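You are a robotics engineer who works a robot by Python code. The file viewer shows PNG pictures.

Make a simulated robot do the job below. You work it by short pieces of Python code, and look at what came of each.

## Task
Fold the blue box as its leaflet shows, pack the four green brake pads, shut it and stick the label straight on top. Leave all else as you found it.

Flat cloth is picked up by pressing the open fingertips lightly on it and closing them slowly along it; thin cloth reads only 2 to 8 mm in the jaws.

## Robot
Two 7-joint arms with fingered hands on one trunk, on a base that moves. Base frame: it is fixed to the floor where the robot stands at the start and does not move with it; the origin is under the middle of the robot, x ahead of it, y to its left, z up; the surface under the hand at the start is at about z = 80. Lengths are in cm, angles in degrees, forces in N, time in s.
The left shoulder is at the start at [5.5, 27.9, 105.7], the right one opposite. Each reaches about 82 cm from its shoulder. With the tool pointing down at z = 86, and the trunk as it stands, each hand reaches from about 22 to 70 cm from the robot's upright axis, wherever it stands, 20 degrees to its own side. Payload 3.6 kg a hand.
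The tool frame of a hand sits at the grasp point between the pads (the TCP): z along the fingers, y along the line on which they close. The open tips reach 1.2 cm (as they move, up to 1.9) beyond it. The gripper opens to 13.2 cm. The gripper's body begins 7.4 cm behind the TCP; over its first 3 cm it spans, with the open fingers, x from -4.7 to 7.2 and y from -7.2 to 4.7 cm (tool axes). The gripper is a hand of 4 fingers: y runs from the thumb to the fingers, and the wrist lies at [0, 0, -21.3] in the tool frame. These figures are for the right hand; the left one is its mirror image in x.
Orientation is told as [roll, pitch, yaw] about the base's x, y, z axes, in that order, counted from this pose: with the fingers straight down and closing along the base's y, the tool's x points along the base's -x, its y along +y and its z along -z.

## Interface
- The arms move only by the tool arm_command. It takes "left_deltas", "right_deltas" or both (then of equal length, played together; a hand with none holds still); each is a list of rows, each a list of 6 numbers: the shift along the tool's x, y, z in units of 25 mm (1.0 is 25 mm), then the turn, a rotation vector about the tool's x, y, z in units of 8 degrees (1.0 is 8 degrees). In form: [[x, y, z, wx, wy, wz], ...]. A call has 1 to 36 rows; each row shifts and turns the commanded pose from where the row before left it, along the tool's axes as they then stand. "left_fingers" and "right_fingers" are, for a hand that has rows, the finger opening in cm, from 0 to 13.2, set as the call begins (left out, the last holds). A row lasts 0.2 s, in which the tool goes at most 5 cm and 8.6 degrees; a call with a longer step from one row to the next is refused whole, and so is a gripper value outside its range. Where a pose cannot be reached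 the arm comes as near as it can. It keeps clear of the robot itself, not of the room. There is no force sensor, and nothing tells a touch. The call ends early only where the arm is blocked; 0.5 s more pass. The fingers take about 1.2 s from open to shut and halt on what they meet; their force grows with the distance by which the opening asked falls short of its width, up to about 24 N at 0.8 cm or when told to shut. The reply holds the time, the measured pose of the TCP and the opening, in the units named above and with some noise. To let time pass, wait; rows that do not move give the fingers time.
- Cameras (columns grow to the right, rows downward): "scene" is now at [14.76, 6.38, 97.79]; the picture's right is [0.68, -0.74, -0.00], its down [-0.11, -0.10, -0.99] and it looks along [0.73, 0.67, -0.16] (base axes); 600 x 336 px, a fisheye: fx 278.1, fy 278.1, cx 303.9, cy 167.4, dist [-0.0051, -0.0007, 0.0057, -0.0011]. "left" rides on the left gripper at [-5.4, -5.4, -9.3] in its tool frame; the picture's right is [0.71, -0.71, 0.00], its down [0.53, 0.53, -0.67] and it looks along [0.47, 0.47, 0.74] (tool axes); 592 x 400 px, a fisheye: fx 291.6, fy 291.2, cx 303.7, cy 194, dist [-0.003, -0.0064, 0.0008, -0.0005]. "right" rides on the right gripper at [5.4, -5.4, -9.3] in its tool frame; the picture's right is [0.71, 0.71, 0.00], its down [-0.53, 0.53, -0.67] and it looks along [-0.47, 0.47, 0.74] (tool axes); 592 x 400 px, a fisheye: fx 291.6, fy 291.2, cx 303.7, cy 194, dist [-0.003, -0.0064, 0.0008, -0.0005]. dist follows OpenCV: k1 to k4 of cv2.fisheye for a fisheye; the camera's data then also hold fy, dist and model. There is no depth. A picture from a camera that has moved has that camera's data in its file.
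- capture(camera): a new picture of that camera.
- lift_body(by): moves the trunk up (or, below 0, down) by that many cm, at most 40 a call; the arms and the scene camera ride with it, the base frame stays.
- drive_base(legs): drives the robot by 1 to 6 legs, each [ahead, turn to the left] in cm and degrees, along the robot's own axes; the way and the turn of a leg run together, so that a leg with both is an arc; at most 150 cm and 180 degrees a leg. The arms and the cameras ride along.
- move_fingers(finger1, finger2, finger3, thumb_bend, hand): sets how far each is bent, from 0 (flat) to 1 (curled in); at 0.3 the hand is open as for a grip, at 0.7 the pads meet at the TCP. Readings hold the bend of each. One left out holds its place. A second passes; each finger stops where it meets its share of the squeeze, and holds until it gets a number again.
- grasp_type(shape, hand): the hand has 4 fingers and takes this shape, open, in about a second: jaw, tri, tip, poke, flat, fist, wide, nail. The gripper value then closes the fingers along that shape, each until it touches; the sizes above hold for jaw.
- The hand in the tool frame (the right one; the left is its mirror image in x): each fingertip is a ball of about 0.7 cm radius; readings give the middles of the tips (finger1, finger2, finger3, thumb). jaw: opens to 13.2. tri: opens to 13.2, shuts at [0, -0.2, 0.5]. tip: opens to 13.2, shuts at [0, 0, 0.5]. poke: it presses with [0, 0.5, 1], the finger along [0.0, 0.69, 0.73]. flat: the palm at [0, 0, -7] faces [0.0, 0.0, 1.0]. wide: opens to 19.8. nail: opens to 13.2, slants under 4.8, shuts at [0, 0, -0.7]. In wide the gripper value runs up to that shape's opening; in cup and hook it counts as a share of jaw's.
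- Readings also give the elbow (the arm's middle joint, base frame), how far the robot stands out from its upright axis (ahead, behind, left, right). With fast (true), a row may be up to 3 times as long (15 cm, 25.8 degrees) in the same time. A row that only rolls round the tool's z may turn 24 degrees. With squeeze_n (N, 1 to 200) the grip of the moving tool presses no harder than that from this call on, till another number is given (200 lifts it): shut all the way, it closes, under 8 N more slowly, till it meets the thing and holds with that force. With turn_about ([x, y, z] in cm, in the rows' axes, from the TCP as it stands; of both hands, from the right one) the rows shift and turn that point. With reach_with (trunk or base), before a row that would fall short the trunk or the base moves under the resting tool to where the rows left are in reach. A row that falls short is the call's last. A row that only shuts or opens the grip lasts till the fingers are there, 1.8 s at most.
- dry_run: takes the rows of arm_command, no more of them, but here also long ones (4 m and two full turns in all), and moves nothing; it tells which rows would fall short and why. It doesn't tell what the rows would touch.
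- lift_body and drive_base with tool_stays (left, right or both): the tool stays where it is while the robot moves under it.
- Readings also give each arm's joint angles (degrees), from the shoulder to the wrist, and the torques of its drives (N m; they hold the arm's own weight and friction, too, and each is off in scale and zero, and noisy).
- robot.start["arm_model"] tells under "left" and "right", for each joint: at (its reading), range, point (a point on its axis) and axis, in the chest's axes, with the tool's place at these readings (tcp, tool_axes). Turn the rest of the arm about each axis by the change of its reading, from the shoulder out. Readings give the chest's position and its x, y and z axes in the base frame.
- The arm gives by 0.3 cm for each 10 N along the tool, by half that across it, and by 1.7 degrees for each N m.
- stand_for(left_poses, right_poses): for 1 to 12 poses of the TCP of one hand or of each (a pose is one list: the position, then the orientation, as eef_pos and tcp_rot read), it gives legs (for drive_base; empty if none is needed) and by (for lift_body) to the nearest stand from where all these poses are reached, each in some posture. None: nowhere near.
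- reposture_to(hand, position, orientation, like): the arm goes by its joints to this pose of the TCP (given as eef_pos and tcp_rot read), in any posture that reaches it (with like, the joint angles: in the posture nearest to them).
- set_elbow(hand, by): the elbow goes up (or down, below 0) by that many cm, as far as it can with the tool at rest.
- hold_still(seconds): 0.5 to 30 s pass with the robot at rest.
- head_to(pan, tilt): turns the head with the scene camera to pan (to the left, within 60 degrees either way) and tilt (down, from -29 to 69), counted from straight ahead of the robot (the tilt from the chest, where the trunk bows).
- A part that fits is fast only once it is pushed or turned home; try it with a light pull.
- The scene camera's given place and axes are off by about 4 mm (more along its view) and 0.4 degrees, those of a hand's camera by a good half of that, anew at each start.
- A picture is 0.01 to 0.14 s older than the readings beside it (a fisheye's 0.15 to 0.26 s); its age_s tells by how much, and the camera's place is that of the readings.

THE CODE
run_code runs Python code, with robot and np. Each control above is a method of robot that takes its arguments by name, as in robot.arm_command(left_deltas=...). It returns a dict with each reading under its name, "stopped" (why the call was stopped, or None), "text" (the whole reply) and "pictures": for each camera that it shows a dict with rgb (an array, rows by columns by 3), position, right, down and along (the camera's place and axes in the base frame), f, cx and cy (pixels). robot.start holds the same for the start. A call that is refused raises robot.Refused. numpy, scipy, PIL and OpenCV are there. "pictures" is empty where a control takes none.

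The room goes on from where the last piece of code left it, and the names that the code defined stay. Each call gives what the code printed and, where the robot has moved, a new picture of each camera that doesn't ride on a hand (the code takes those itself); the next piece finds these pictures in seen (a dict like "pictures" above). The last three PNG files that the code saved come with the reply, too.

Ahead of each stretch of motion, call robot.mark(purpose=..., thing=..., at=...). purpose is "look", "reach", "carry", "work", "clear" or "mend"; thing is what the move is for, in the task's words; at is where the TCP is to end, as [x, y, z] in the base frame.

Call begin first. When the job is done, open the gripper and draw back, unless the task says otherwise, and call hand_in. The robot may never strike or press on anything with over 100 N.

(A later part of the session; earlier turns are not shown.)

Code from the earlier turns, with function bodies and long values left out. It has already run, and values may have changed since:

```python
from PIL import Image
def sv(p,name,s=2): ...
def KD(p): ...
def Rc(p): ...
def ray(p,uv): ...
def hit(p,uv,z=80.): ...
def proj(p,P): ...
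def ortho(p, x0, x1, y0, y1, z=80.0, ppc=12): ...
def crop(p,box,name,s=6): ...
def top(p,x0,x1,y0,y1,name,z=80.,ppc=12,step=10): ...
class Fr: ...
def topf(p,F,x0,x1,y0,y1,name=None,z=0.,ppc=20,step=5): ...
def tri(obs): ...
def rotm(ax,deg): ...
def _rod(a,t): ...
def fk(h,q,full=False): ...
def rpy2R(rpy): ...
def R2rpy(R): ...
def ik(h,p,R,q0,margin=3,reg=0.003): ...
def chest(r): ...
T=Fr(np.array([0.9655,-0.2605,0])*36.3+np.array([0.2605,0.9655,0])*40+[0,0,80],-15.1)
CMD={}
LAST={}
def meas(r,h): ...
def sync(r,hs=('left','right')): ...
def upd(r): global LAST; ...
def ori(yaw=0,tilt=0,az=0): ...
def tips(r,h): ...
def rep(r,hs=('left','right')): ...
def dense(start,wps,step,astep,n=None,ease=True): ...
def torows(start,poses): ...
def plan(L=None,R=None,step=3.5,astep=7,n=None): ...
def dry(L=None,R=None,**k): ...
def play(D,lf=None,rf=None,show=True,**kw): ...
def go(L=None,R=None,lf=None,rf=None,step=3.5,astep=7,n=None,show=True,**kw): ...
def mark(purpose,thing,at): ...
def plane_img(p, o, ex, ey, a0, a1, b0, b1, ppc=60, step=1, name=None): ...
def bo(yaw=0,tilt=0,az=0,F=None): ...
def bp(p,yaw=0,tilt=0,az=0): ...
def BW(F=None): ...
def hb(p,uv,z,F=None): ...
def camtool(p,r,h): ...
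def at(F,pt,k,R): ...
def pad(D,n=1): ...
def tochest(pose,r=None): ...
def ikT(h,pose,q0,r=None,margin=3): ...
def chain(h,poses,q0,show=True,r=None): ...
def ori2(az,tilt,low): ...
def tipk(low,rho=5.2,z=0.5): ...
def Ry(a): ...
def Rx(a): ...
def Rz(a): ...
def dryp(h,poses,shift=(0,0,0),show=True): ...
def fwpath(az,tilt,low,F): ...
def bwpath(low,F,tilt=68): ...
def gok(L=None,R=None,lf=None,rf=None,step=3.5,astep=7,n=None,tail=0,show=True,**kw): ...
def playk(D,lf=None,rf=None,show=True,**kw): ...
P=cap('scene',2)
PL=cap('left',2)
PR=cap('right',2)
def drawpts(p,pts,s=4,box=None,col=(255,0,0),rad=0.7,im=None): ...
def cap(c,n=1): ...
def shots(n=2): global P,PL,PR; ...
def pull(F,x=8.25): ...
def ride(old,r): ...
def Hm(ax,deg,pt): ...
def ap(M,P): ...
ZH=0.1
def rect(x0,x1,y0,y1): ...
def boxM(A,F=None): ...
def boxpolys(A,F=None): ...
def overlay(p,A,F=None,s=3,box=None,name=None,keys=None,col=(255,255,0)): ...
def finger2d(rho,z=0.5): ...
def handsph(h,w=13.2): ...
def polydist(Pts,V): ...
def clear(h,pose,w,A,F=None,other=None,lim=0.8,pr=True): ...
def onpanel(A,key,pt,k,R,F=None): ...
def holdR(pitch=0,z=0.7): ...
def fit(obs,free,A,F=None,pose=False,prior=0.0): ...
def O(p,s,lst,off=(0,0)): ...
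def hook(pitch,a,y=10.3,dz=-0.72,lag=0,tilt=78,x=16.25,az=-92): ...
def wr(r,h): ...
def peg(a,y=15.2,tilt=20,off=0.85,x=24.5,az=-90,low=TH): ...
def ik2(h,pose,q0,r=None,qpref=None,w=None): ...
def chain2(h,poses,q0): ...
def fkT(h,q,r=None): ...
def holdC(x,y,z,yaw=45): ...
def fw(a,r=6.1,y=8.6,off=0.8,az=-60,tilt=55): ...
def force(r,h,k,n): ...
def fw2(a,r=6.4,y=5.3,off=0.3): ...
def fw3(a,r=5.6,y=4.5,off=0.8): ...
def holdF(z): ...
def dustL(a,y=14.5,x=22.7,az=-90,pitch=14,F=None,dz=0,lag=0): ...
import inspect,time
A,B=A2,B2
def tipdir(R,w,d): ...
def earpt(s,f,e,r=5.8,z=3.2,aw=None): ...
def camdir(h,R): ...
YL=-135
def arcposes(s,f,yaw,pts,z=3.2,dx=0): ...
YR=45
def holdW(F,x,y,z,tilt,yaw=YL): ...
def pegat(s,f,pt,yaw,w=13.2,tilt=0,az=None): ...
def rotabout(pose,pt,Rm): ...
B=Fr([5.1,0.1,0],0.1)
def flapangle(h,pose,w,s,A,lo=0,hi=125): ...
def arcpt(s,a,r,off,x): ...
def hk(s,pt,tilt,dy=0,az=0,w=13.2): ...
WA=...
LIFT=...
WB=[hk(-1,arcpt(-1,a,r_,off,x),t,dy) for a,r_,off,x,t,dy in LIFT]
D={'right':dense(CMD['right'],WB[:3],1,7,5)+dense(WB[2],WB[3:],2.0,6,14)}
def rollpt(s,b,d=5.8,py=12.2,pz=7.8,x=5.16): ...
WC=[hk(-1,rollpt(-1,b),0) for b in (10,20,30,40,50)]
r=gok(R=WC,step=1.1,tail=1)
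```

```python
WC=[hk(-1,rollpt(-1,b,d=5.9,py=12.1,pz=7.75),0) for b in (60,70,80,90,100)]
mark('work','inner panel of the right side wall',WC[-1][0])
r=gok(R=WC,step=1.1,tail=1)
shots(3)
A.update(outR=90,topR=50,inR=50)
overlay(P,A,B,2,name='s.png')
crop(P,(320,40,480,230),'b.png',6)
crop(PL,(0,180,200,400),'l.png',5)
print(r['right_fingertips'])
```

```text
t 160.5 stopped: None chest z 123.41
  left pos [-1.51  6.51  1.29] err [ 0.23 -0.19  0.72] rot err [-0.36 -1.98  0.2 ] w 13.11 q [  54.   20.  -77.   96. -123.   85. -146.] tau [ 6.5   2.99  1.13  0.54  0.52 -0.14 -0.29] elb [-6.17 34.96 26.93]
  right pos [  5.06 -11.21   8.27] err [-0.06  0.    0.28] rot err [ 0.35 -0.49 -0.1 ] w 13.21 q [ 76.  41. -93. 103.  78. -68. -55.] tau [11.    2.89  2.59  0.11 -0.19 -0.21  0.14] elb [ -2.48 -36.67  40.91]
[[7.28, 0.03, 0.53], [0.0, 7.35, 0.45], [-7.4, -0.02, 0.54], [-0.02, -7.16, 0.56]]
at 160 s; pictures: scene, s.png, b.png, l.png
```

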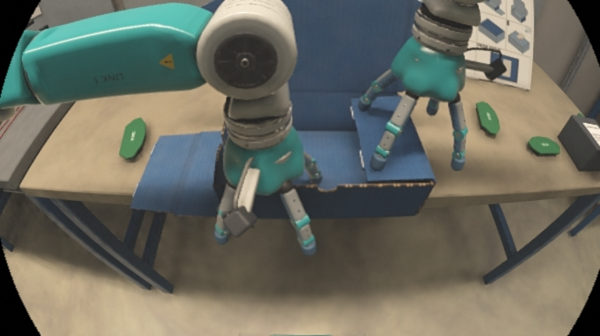

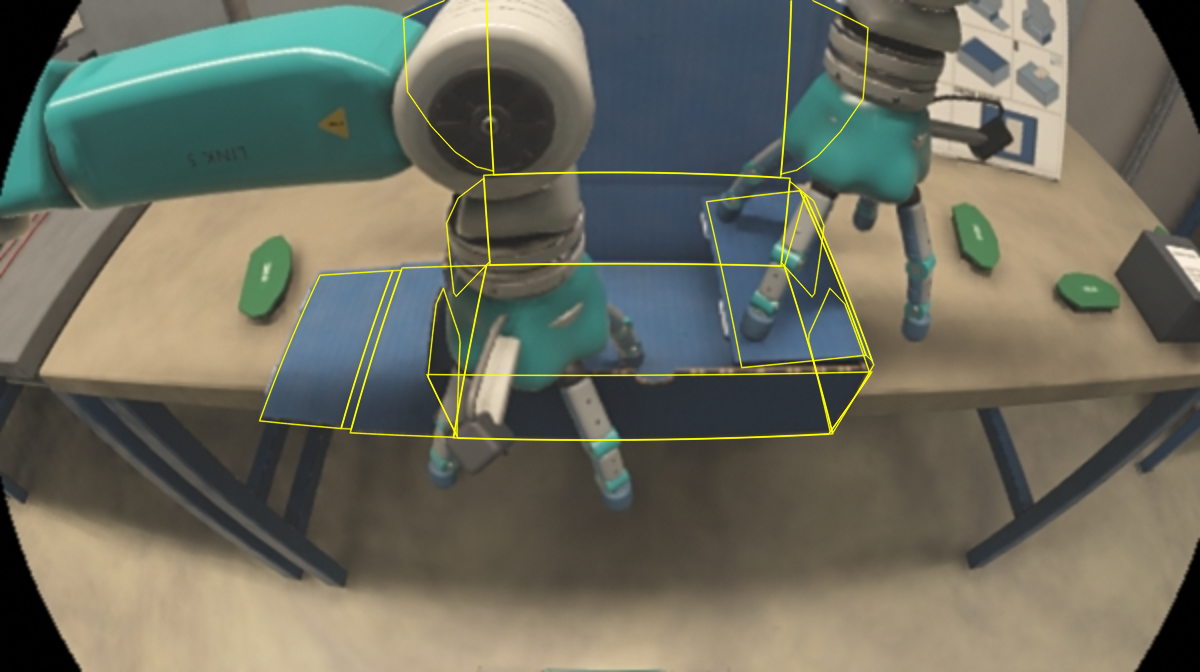

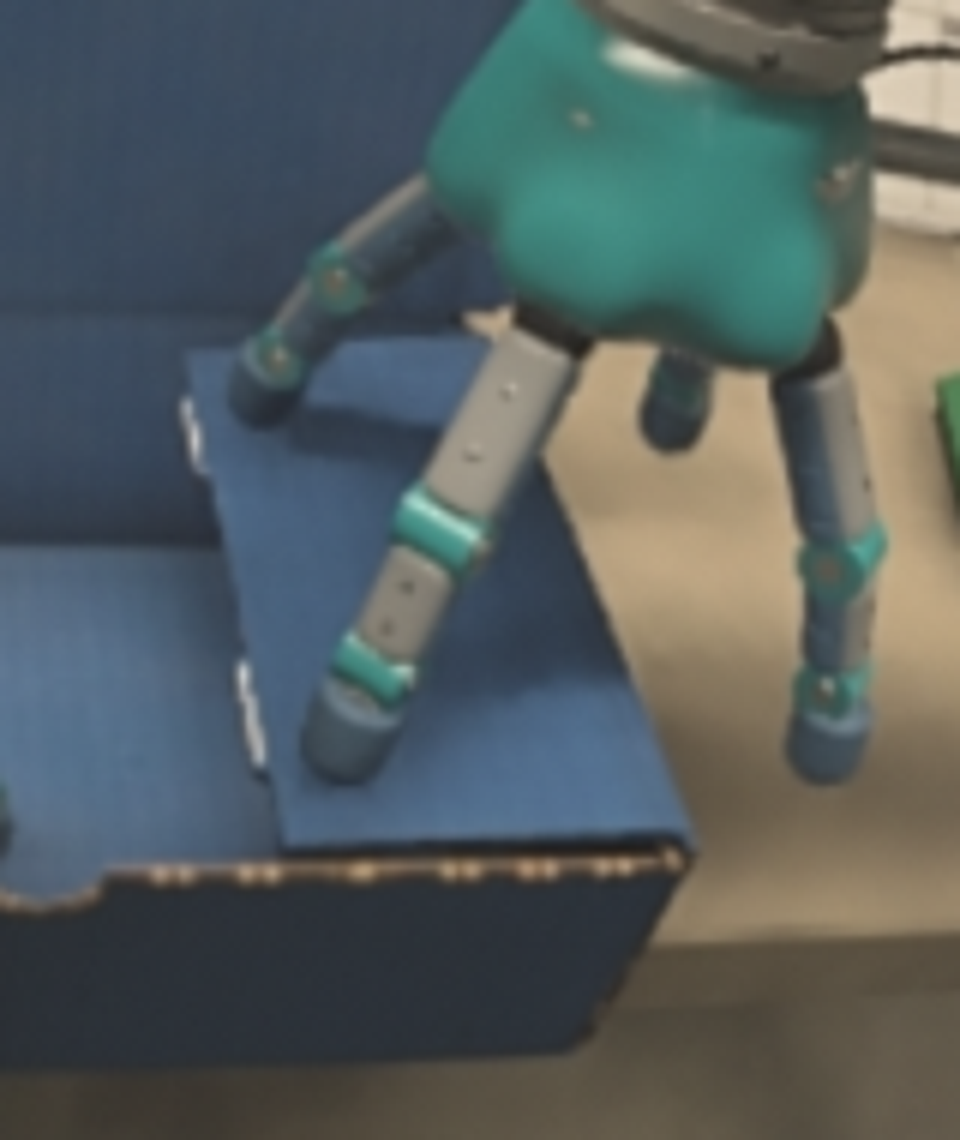

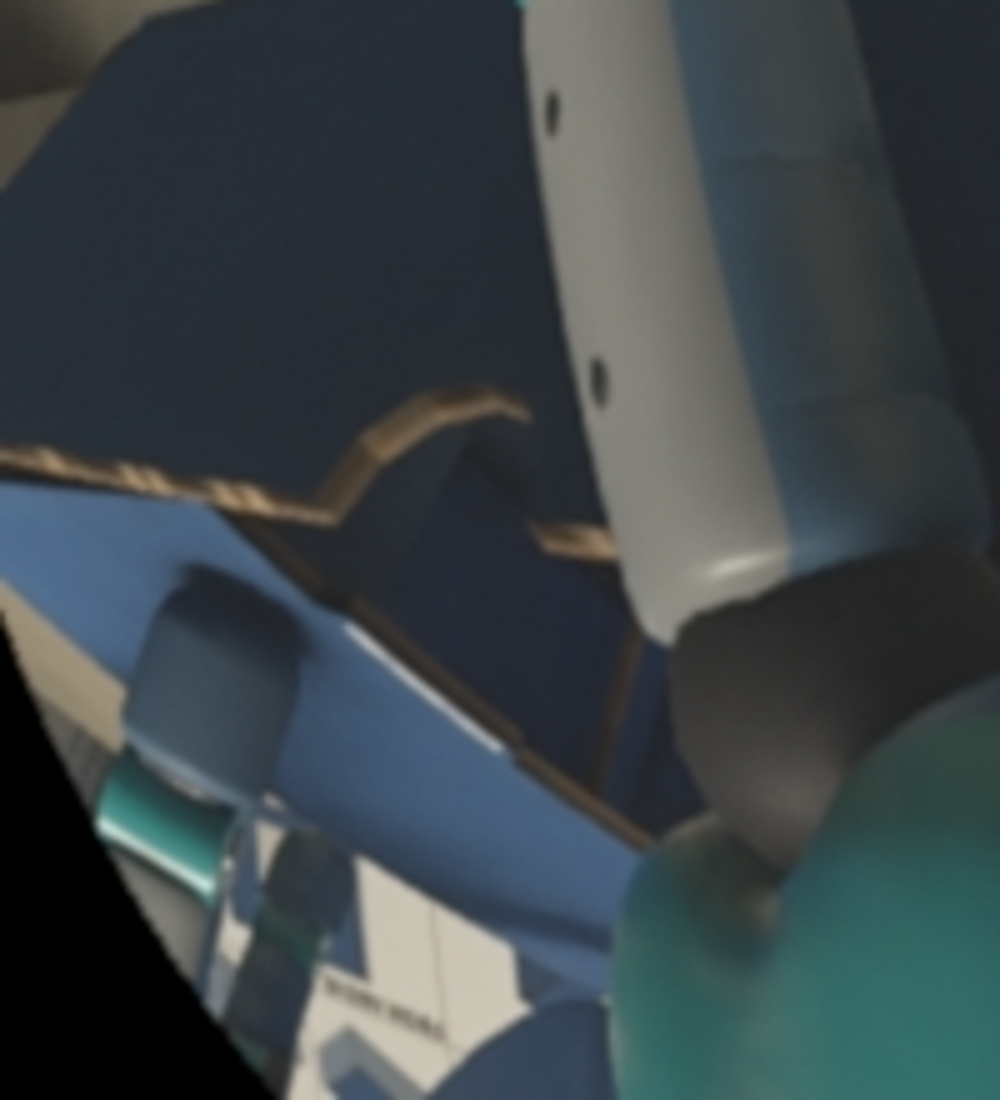

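```python
ob=O(P,6,[((465,315),'dustR',(15.8,-11.3)),((185,352),'inR',(7.55,-27.8)),((285,848),'inR',(-7.55,-27.8)),((692,845),'outR',(-8.05,-19.85))],(320,40))
A2,_=fit(ob,['back','outR','topR','inR'],A,B,prior=0.03)
for e in (110,120,130,140,150):
    M=boxM({**A2,'beR':e},B)['beR']; uv=proj(PL,T.w(ap(M,[[9,-19.85,ZH],[11.5,-19.85,ZH],[13.8,-19.85,ZH]])))
    print(e,((uv-[0,180]+0.5)*5).round(0).tolist())
Image.fromarray(P['rgb']).resize((1200,672),Image.BICUBIC).save('s.png')
overlay(PL,{**A2,'beR':130},B,5,box=(0,180,200,400),name='l.png',keys=['beR','inR','back','feR'])
Image.fromarray(PR['rgb']).resize((1184,800),Image.BICUBIC).save('r.png')
```

```text
{'back': 85.9, 'outR': 91.9, 'topR': 59.9, 'inR': 33.7} [5.1 0.1] 0.1 res [2.6 0.2 0.5 1.8]
110 [[533.0, 492.0], [483.0, 635.0], [441.0, 776.0]]
120 [[609.0, 516.0], [562.0, 662.0], [523.0, 805.0]]
130 [[689.0, 545.0], [647.0, 693.0], [611.0, 837.0]]
140 [[769.0, 578.0], [731.0, 725.0], [699.0, 868.0]]
150 [[843.0, 612.0], [810.0, 757.0], [782.0, 898.0]]
at 160 s; pictures: s.png, l.png, r.png
```

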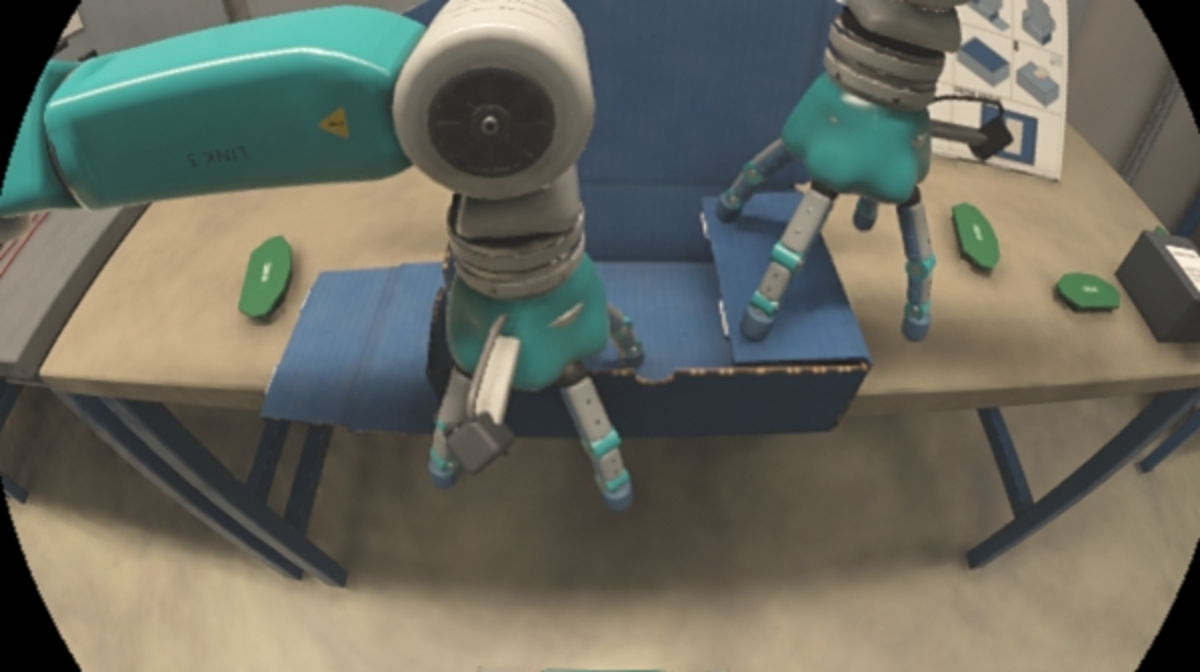

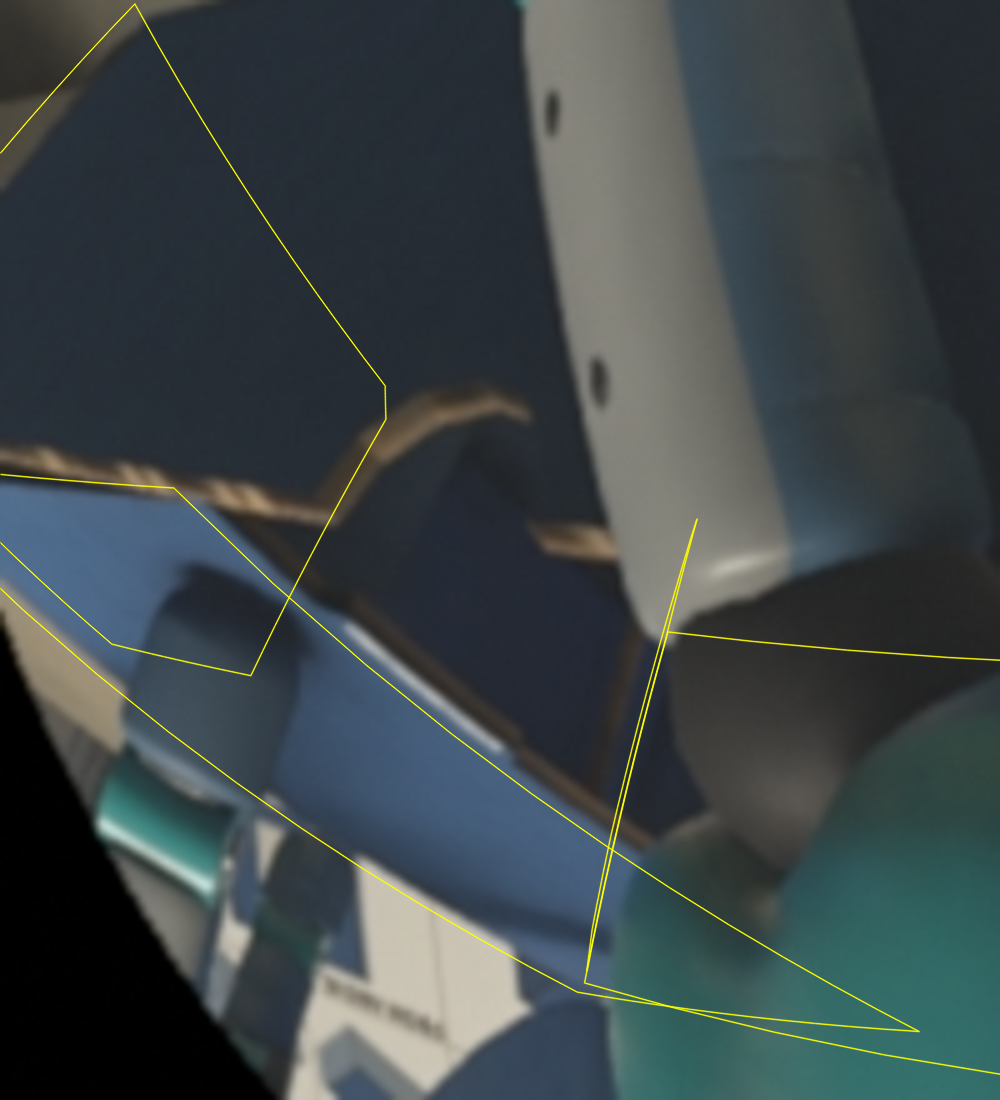

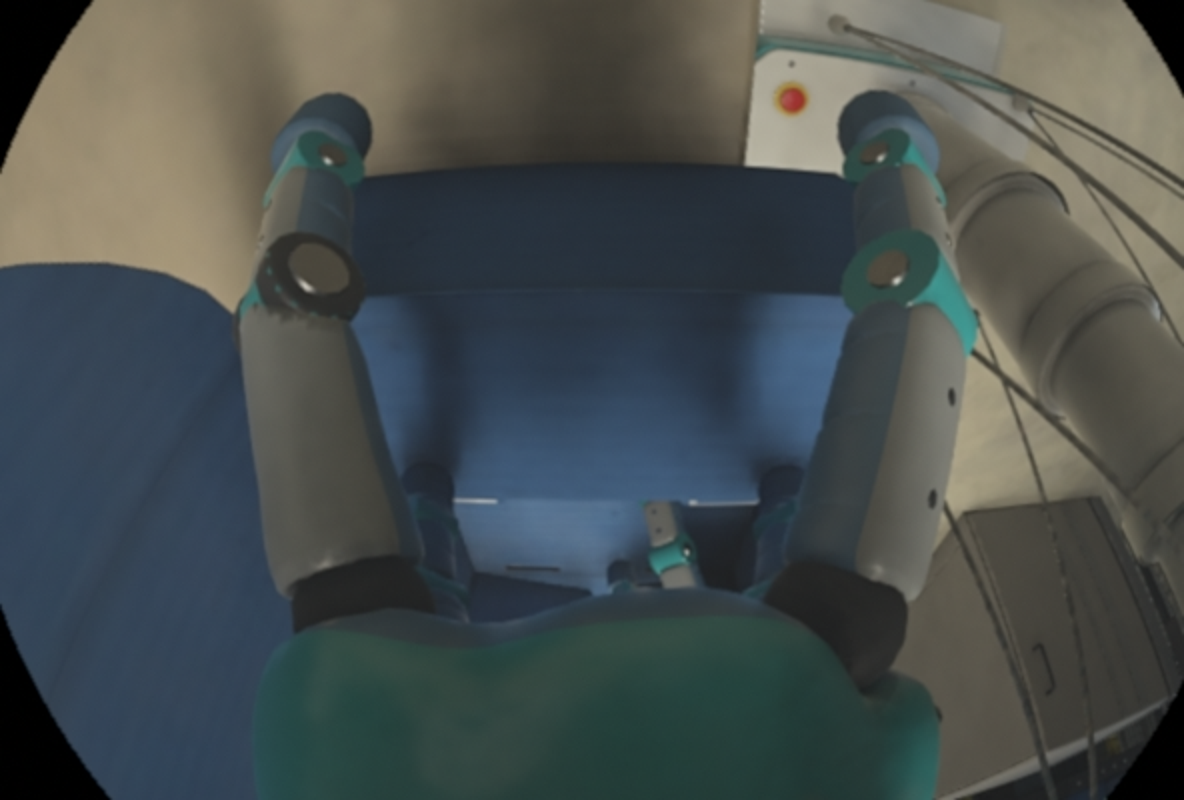

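```python
A.update(back=86,beR=126,topR=60,inR=36,outR=91)
def ctr(s,y,z,x=0.0): return at(B,[x,s*y,z],[0,0,0.5],ori(YR if s<0 else YL))
WC=[ctr(-1,9.9,7.0),ctr(-1,9.9,6.3),ctr(-1,10.1,5.4)]
mark('work','inner panel of the right side wall',WC[-1][0])
r=playk({'right':[ctr(-1,10.0,7.0),ctr(-1,9.8,6.5),ctr(-1,9.9,6.0),ctr(-1,10.1,5.4),ctr(-1,10.1,5.4)]},rf=8.2)
shots(3)
A.update(outR=89,topR=70,inR=58)
overlay(P,A,B,2,name='s.png',keys=['outR','topR','inR','back'])
crop(P,(320,40,480,230),'b.png',6)
crop(PL,(0,180,200,400),'l.png',5)
print(B.l(tips(r,'right')).round(2))
```

```text
t 162.0 stopped: None chest z 123.65
  left pos [-1.51  6.5   1.32] err [ 0.23 -0.21  0.75] rot err [-0.22 -2.    0.1 ] w 13.19 q [  54.   20.  -77.   95. -123.   85. -146.] tau [ 6.87  2.53  0.88  0.35  0.49  0.06 -0.2 ] elb [-5.8  35.07 27.02]
  right pos [ 5.08 -9.89  6.26] err [-0.03  0.11  0.36] rot err [ 0.42 -0.28 -0.1 ] w 9.32 q [ 75.  38. -94. 100.  77. -66. -55.] tau [11.19  3.92  1.16 -0.9  -0.23 -0.89  0.11] elb [ -2.25 -35.3   39.76]
[[ -3.76 -13.73   5.6 ]
 [ -3.82  -6.08   5.8 ]
 [  3.73  -6.14   5.85]
 [  3.7  -13.8    5.6 ]]
at 163 s; pictures: scene, s.png, b.png, l.png
```

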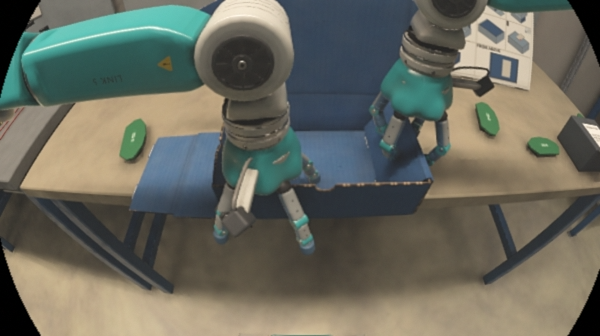

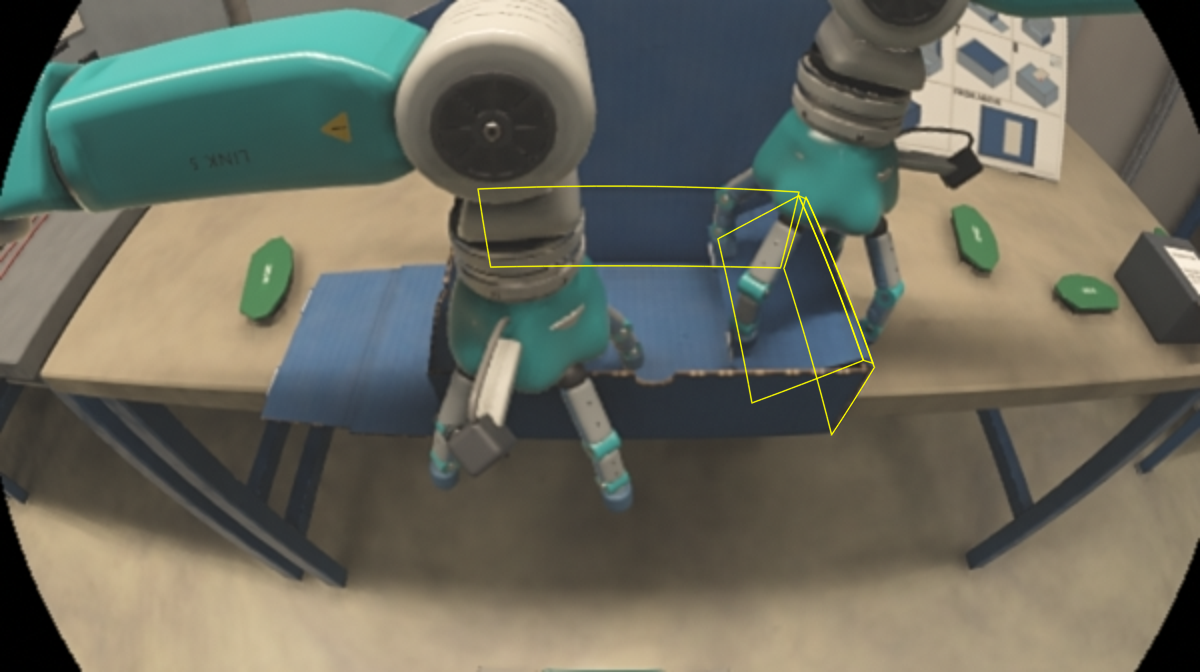

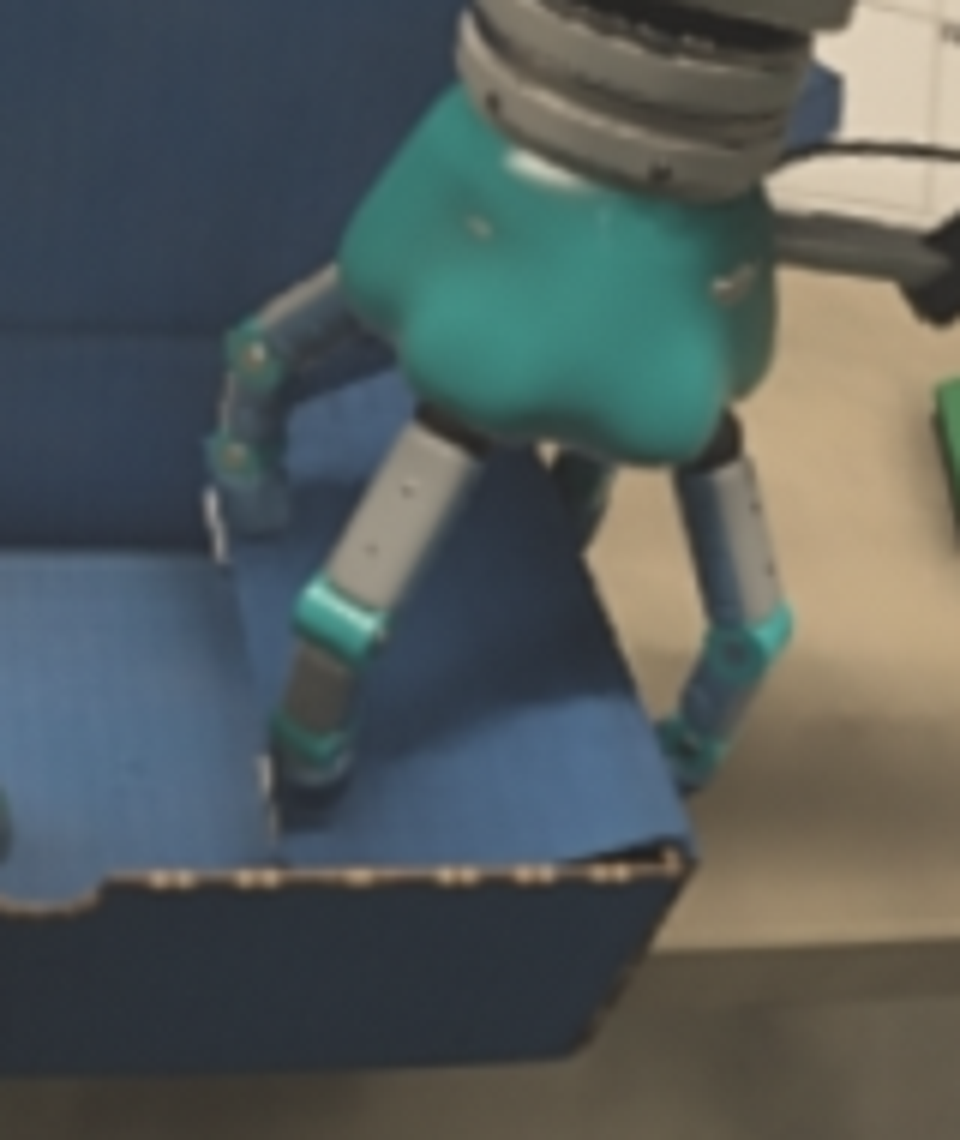

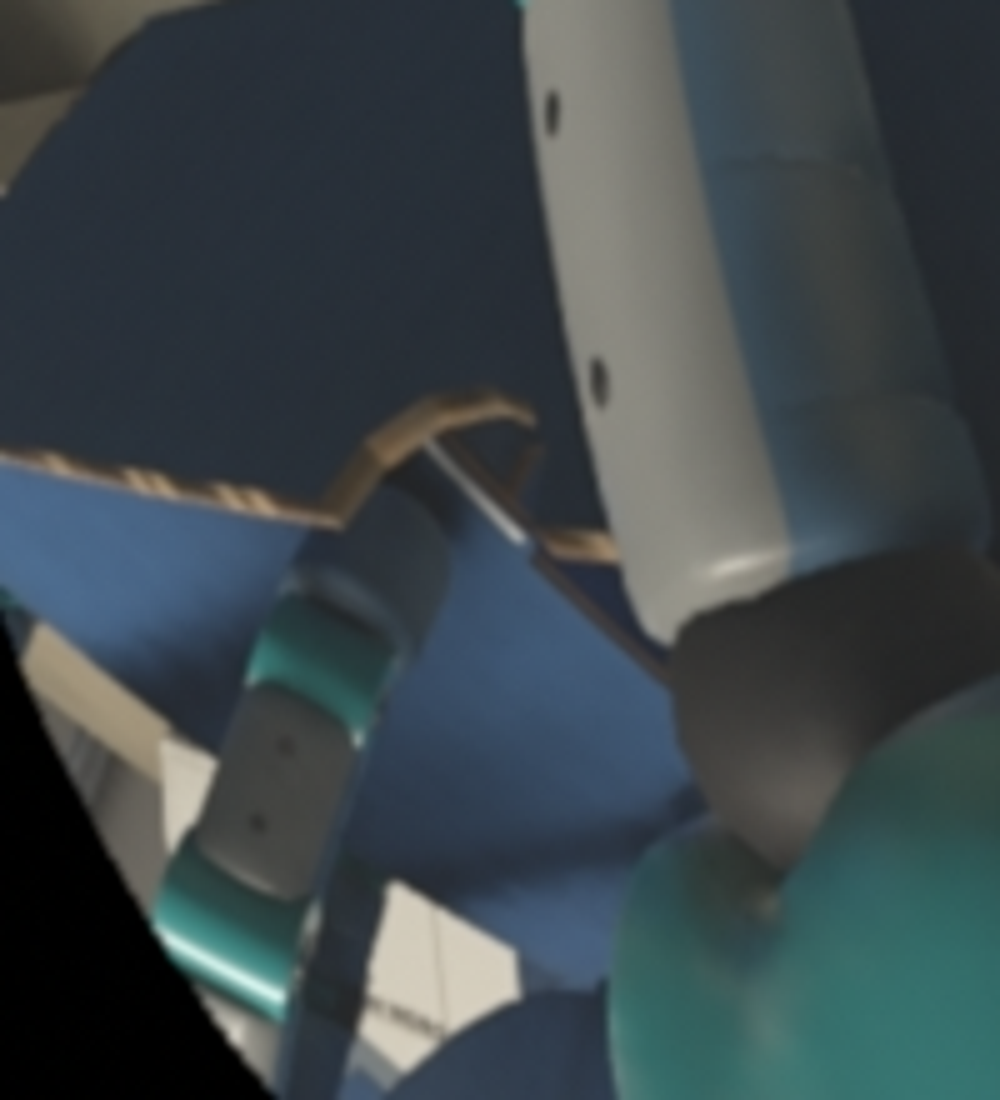

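```python
c=robot.capture(camera='right'); print(c['text'][:1500])
print(r['right_bend'],r['right_fingertips'])
ob=O(P,6,[((205,470),'inR',(7.55,-27.8)),((222,560),'inR',(2.6,-28.1)),((262,760),'inR',(-2.8,-28.1)),((692,850),'outR',(-8.05,-19.85)),((665,838),'topR',(-7.75,-20.65))],(320,40))
A2,_=fit(ob[1:],['outR','topR','inR'],A,B,prior=0.03)
Image.fromarray(PR['rgb']).resize((1184,800),Image.BICUBIC).save('r.png')
```

```text
taken
[0.42, 0.42, 0.42, 0.42] [[5.28, -0.02, 0.61], [-0.07, 5.44, 0.47], [-5.38, 0.07, 0.46], [0.05, -5.34, 0.65]]
{'outR': 90.6, 'topR': 58.2, 'inR': 56.9} [5.1 0.1] 0.1 res [2.1 1.9 2.1 0.2]
at 163 s; pictures: r.png
```

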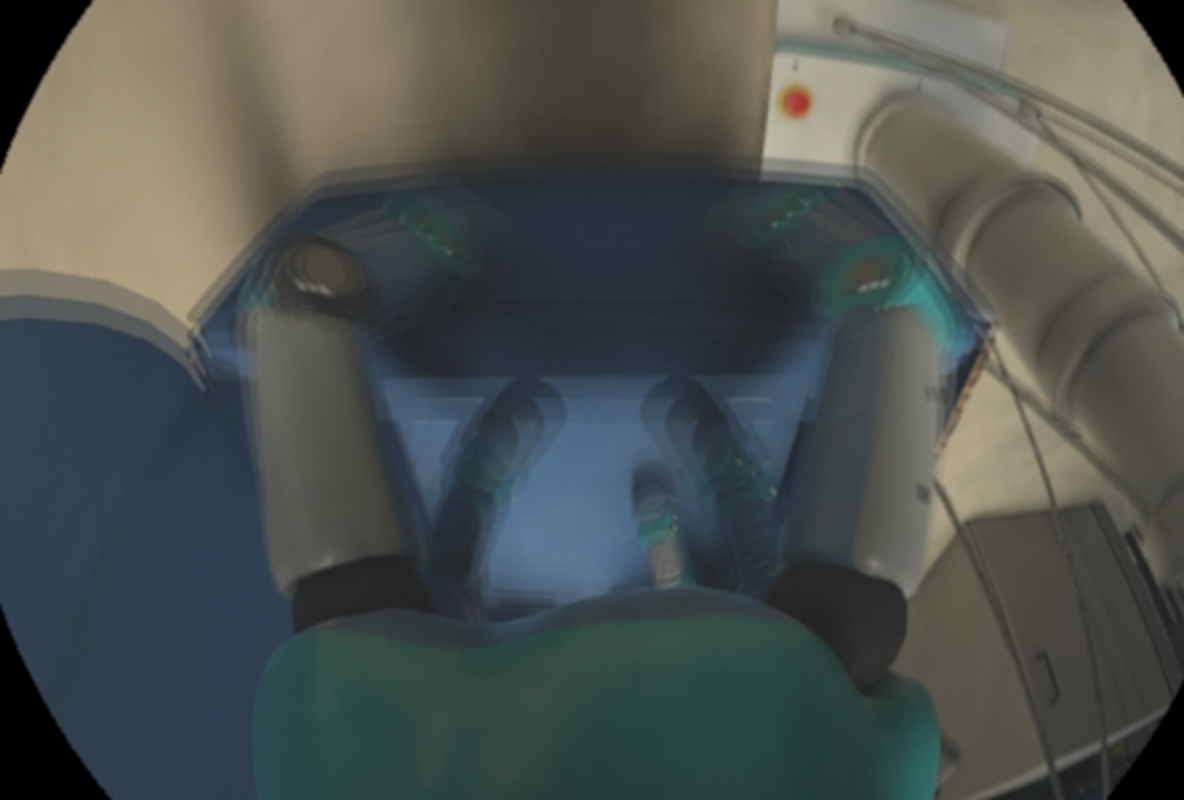

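```python
shots(2)
crop(P,(320,40,480,230),'b.png',6)
crop(PL,(0,180,200,400),'l.png',5)
Image.fromarray(PR['rgb']).resize((1184,800),Image.BICUBIC).save('r.png')
```

```text
at 163 s; pictures: b.png, l.png, r.png
```

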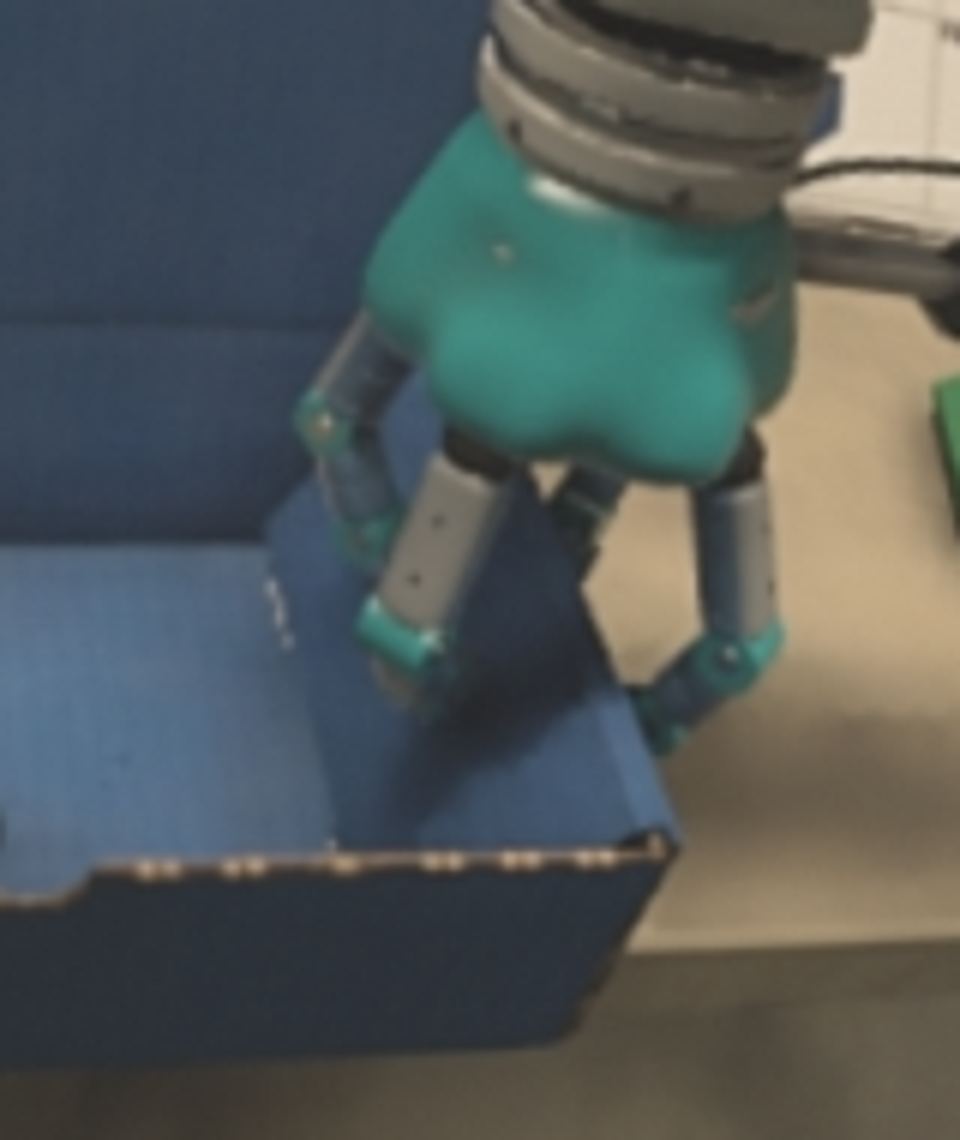

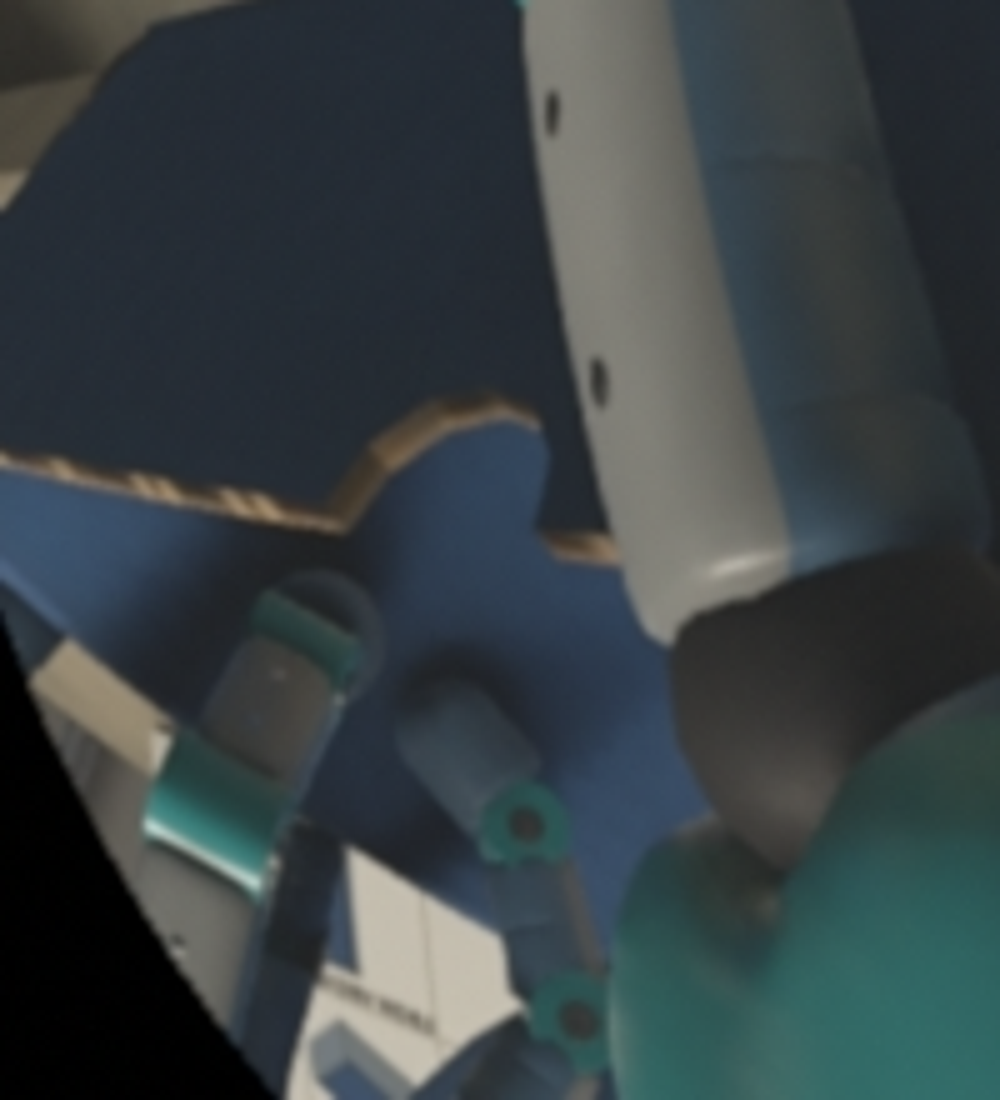

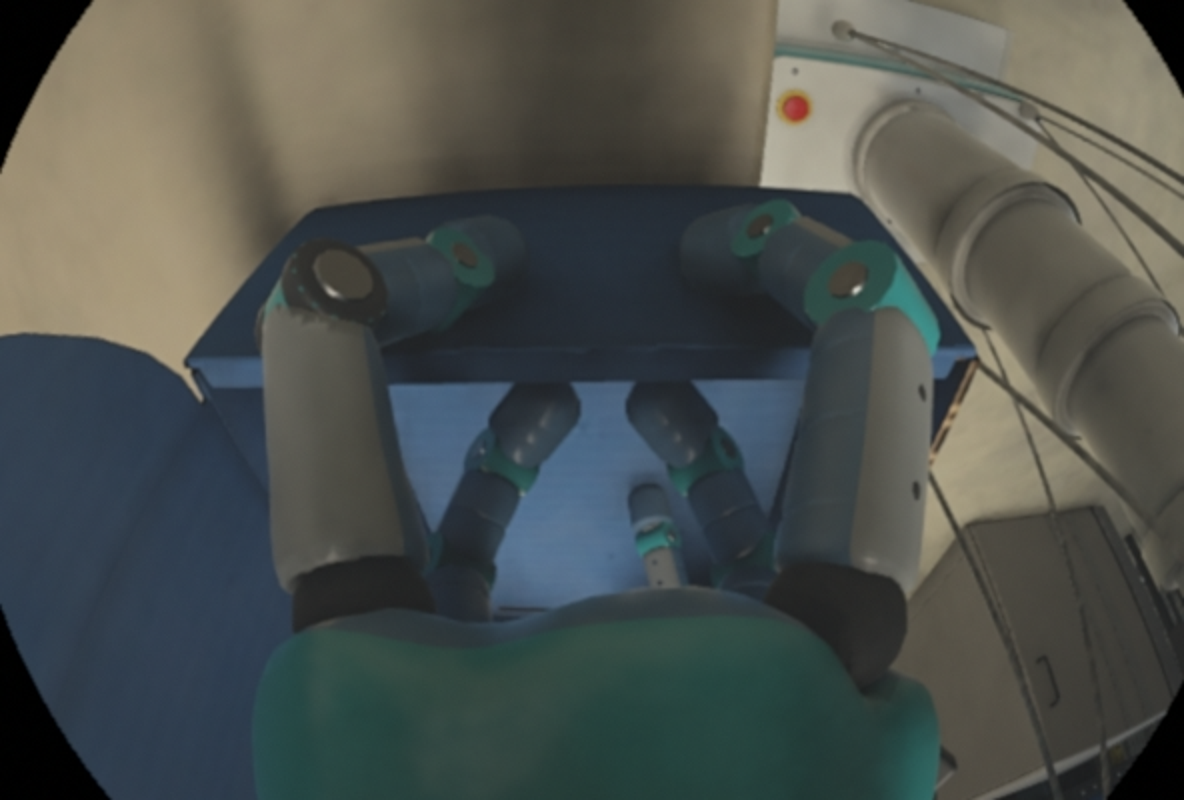

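```python
Wd=[ctr(-1,10.7,5.0),ctr(-1,11.2,4.4),ctr(-1,11.5,3.7),ctr(-1,11.8,3.1),ctr(-1,11.9,2.7),ctr(-1,11.9,2.7),ctr(-1,11.9,2.7)]
mark('work','inner panel of the right side wall',Wd[-1][0])
r=playk({'right':Wd},rf=0)
print([l for l in r['text'].split('\n') if not l.startswith(('left_','right_','chest','time'))])
print(B.l(tips(r,'right')).round(2))
time.sleep(0.8)
shots(2)
A.update(outR=90,topR=90,inR=90,beR=90,back=88)
overlay(P,A,B,2,name='s.png',keys=['outR','topR','inR','back','base'])
crop(P,(320,40,480,230),'b.png',6)
Image.fromarray(PR['rgb']).resize((1184,800),Image.BICUBIC).save('r.png')
```

```text
STOPPED time: 164.6
left_eef_pos: [46.29, 35.86, 81.39]
left_tcp_rot: [0.1, 0.1, -155.7]
left_gripper_width: 13.15
left_shape: jaw
left_bend: [0.3, 0.32, 0.32, 0.3]
left_fingertips: [[-7.3, 0.04, 0.52], [-0.02, 7.02, 0.62], [7.06, -0.03, 0.67], [-0.07, -7.23, 0.56]]
left_joint angles: [54.6, 20.4, -77.3, 95.8, -124.0, 84.6, -145.6]
left_joint torques: [10.4, 0.49, 2.94, 2.36, 0.56, -0.1, -0.15]
left_elbow: [48.86, 64.46, 106.71]
right_eef_pos: [47.75, 16.93, 85.72]
right_tcp_rot: [-0.1, -1.1, 30.8]
right_gripper_width: 3.96
right_shape: jaw
right_bend: [0.61, 0.68, 0.67, 0.58]
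right_fingertips: [[2.31
t 164.6 stopped: stopped in row 7 (right hand): the arm was blocked; the commanded pose is now the measured one chest z 123.6
  left pos [-0.95  6.68  1.39] err [ 0.79 -0.02  0.82] rot err [-0.33 -3.12  0.7 ] w 13.15 q [  55.   20.  -77.   96. -124.   85. -146.] tau [10.4   0.49  2.94  2.36  0.56 -0.1  -0.15] elb [-5.92 34.96 26.71]
  right pos [  5.39 -11.22   5.72] err [0.27 0.58 2.52] rot err [ 0.71 -0.84  0.8 ] w 3.96 q [ 74.  40. -94. 100.  76. -65. -57.] tau [ 9.69  1.13  1.9  -0.36 -0.25  0.49  0.22] elb [ -2.89 -36.43  39.14]
["right joints allow a turn about the tool's z of: [270.0, -110.0]", 'trunk travel left (down, up): [-51.4, 16.2]', 'robot x, y, heading: [11.96, 41.28, -15.0]', 'stands out: [45.7, 25.8, 37.5, 46.1]', 'head pan, tilt: [0.0, 50.1]', 'stopped in row 7 (right hand): the arm was blocked; the commanded pose is now the measured one']
[[ -1.31 -12.99   5.42]
 [ -0.83 -10.29   5.7 ]
 [  1.35 -10.29   5.67]
 [  1.82 -12.79   5.51]]
at 165 s; pictures: scene, s.png, b.png, r.png
```

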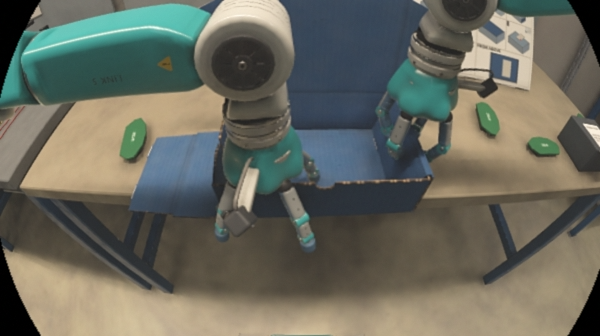

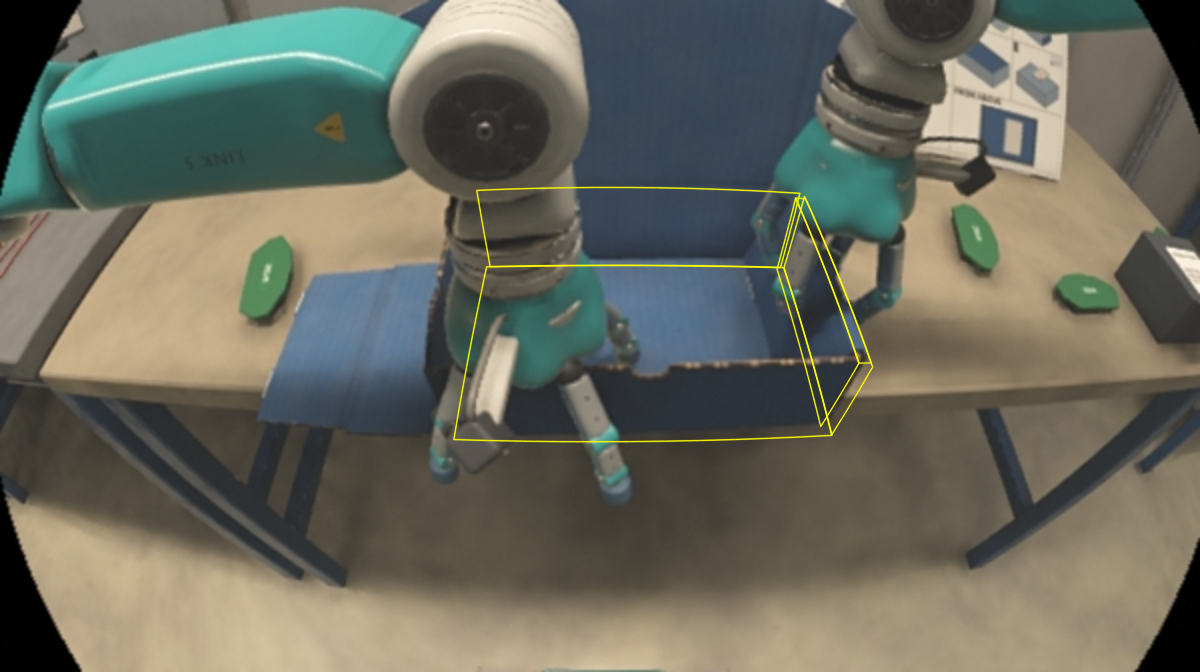

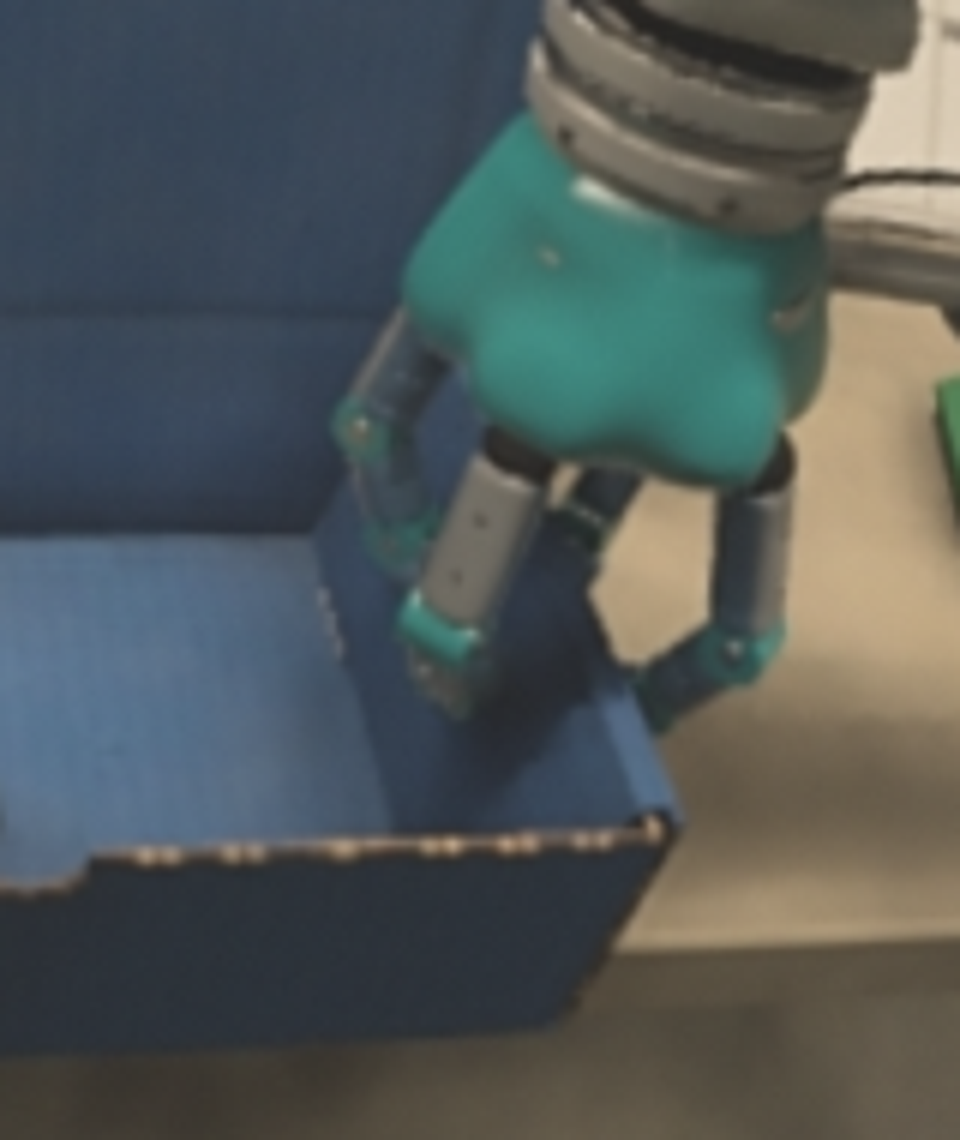

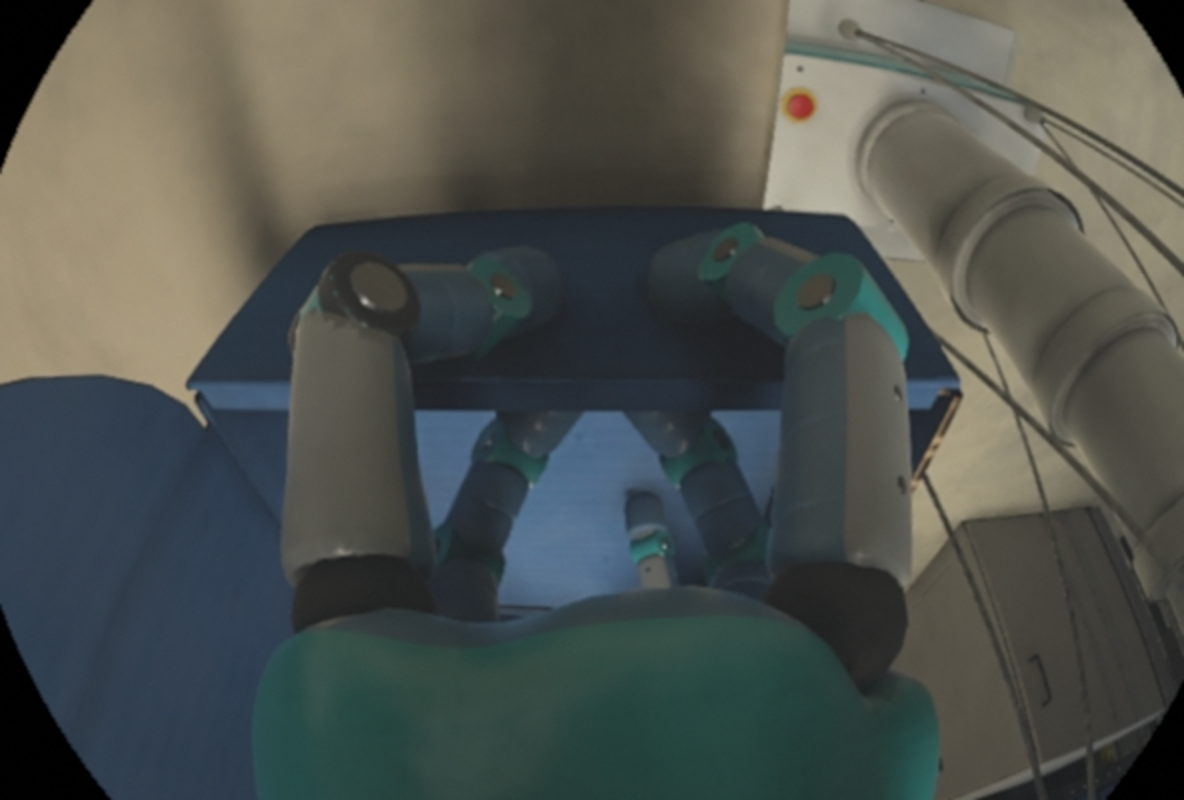

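```python
sync(LAST)
shots(3)
crop(P,(120,110,260,240),'a.png',8)
crop(P,(340,80,460,230),'b.png',8)
Image.fromarray(PL['rgb']).resize((1184,800),Image.BICUBIC).save('l.png')
print(tips(LAST,'left').round(2))
```

```text
[[-6.56  2.01  0.86]
 [ 3.49  1.24  0.78]
 [ 4.49 11.18  0.73]
 [-5.59 12.22  0.82]]
at 165 s; pictures: a.png, b.png, l.png
```

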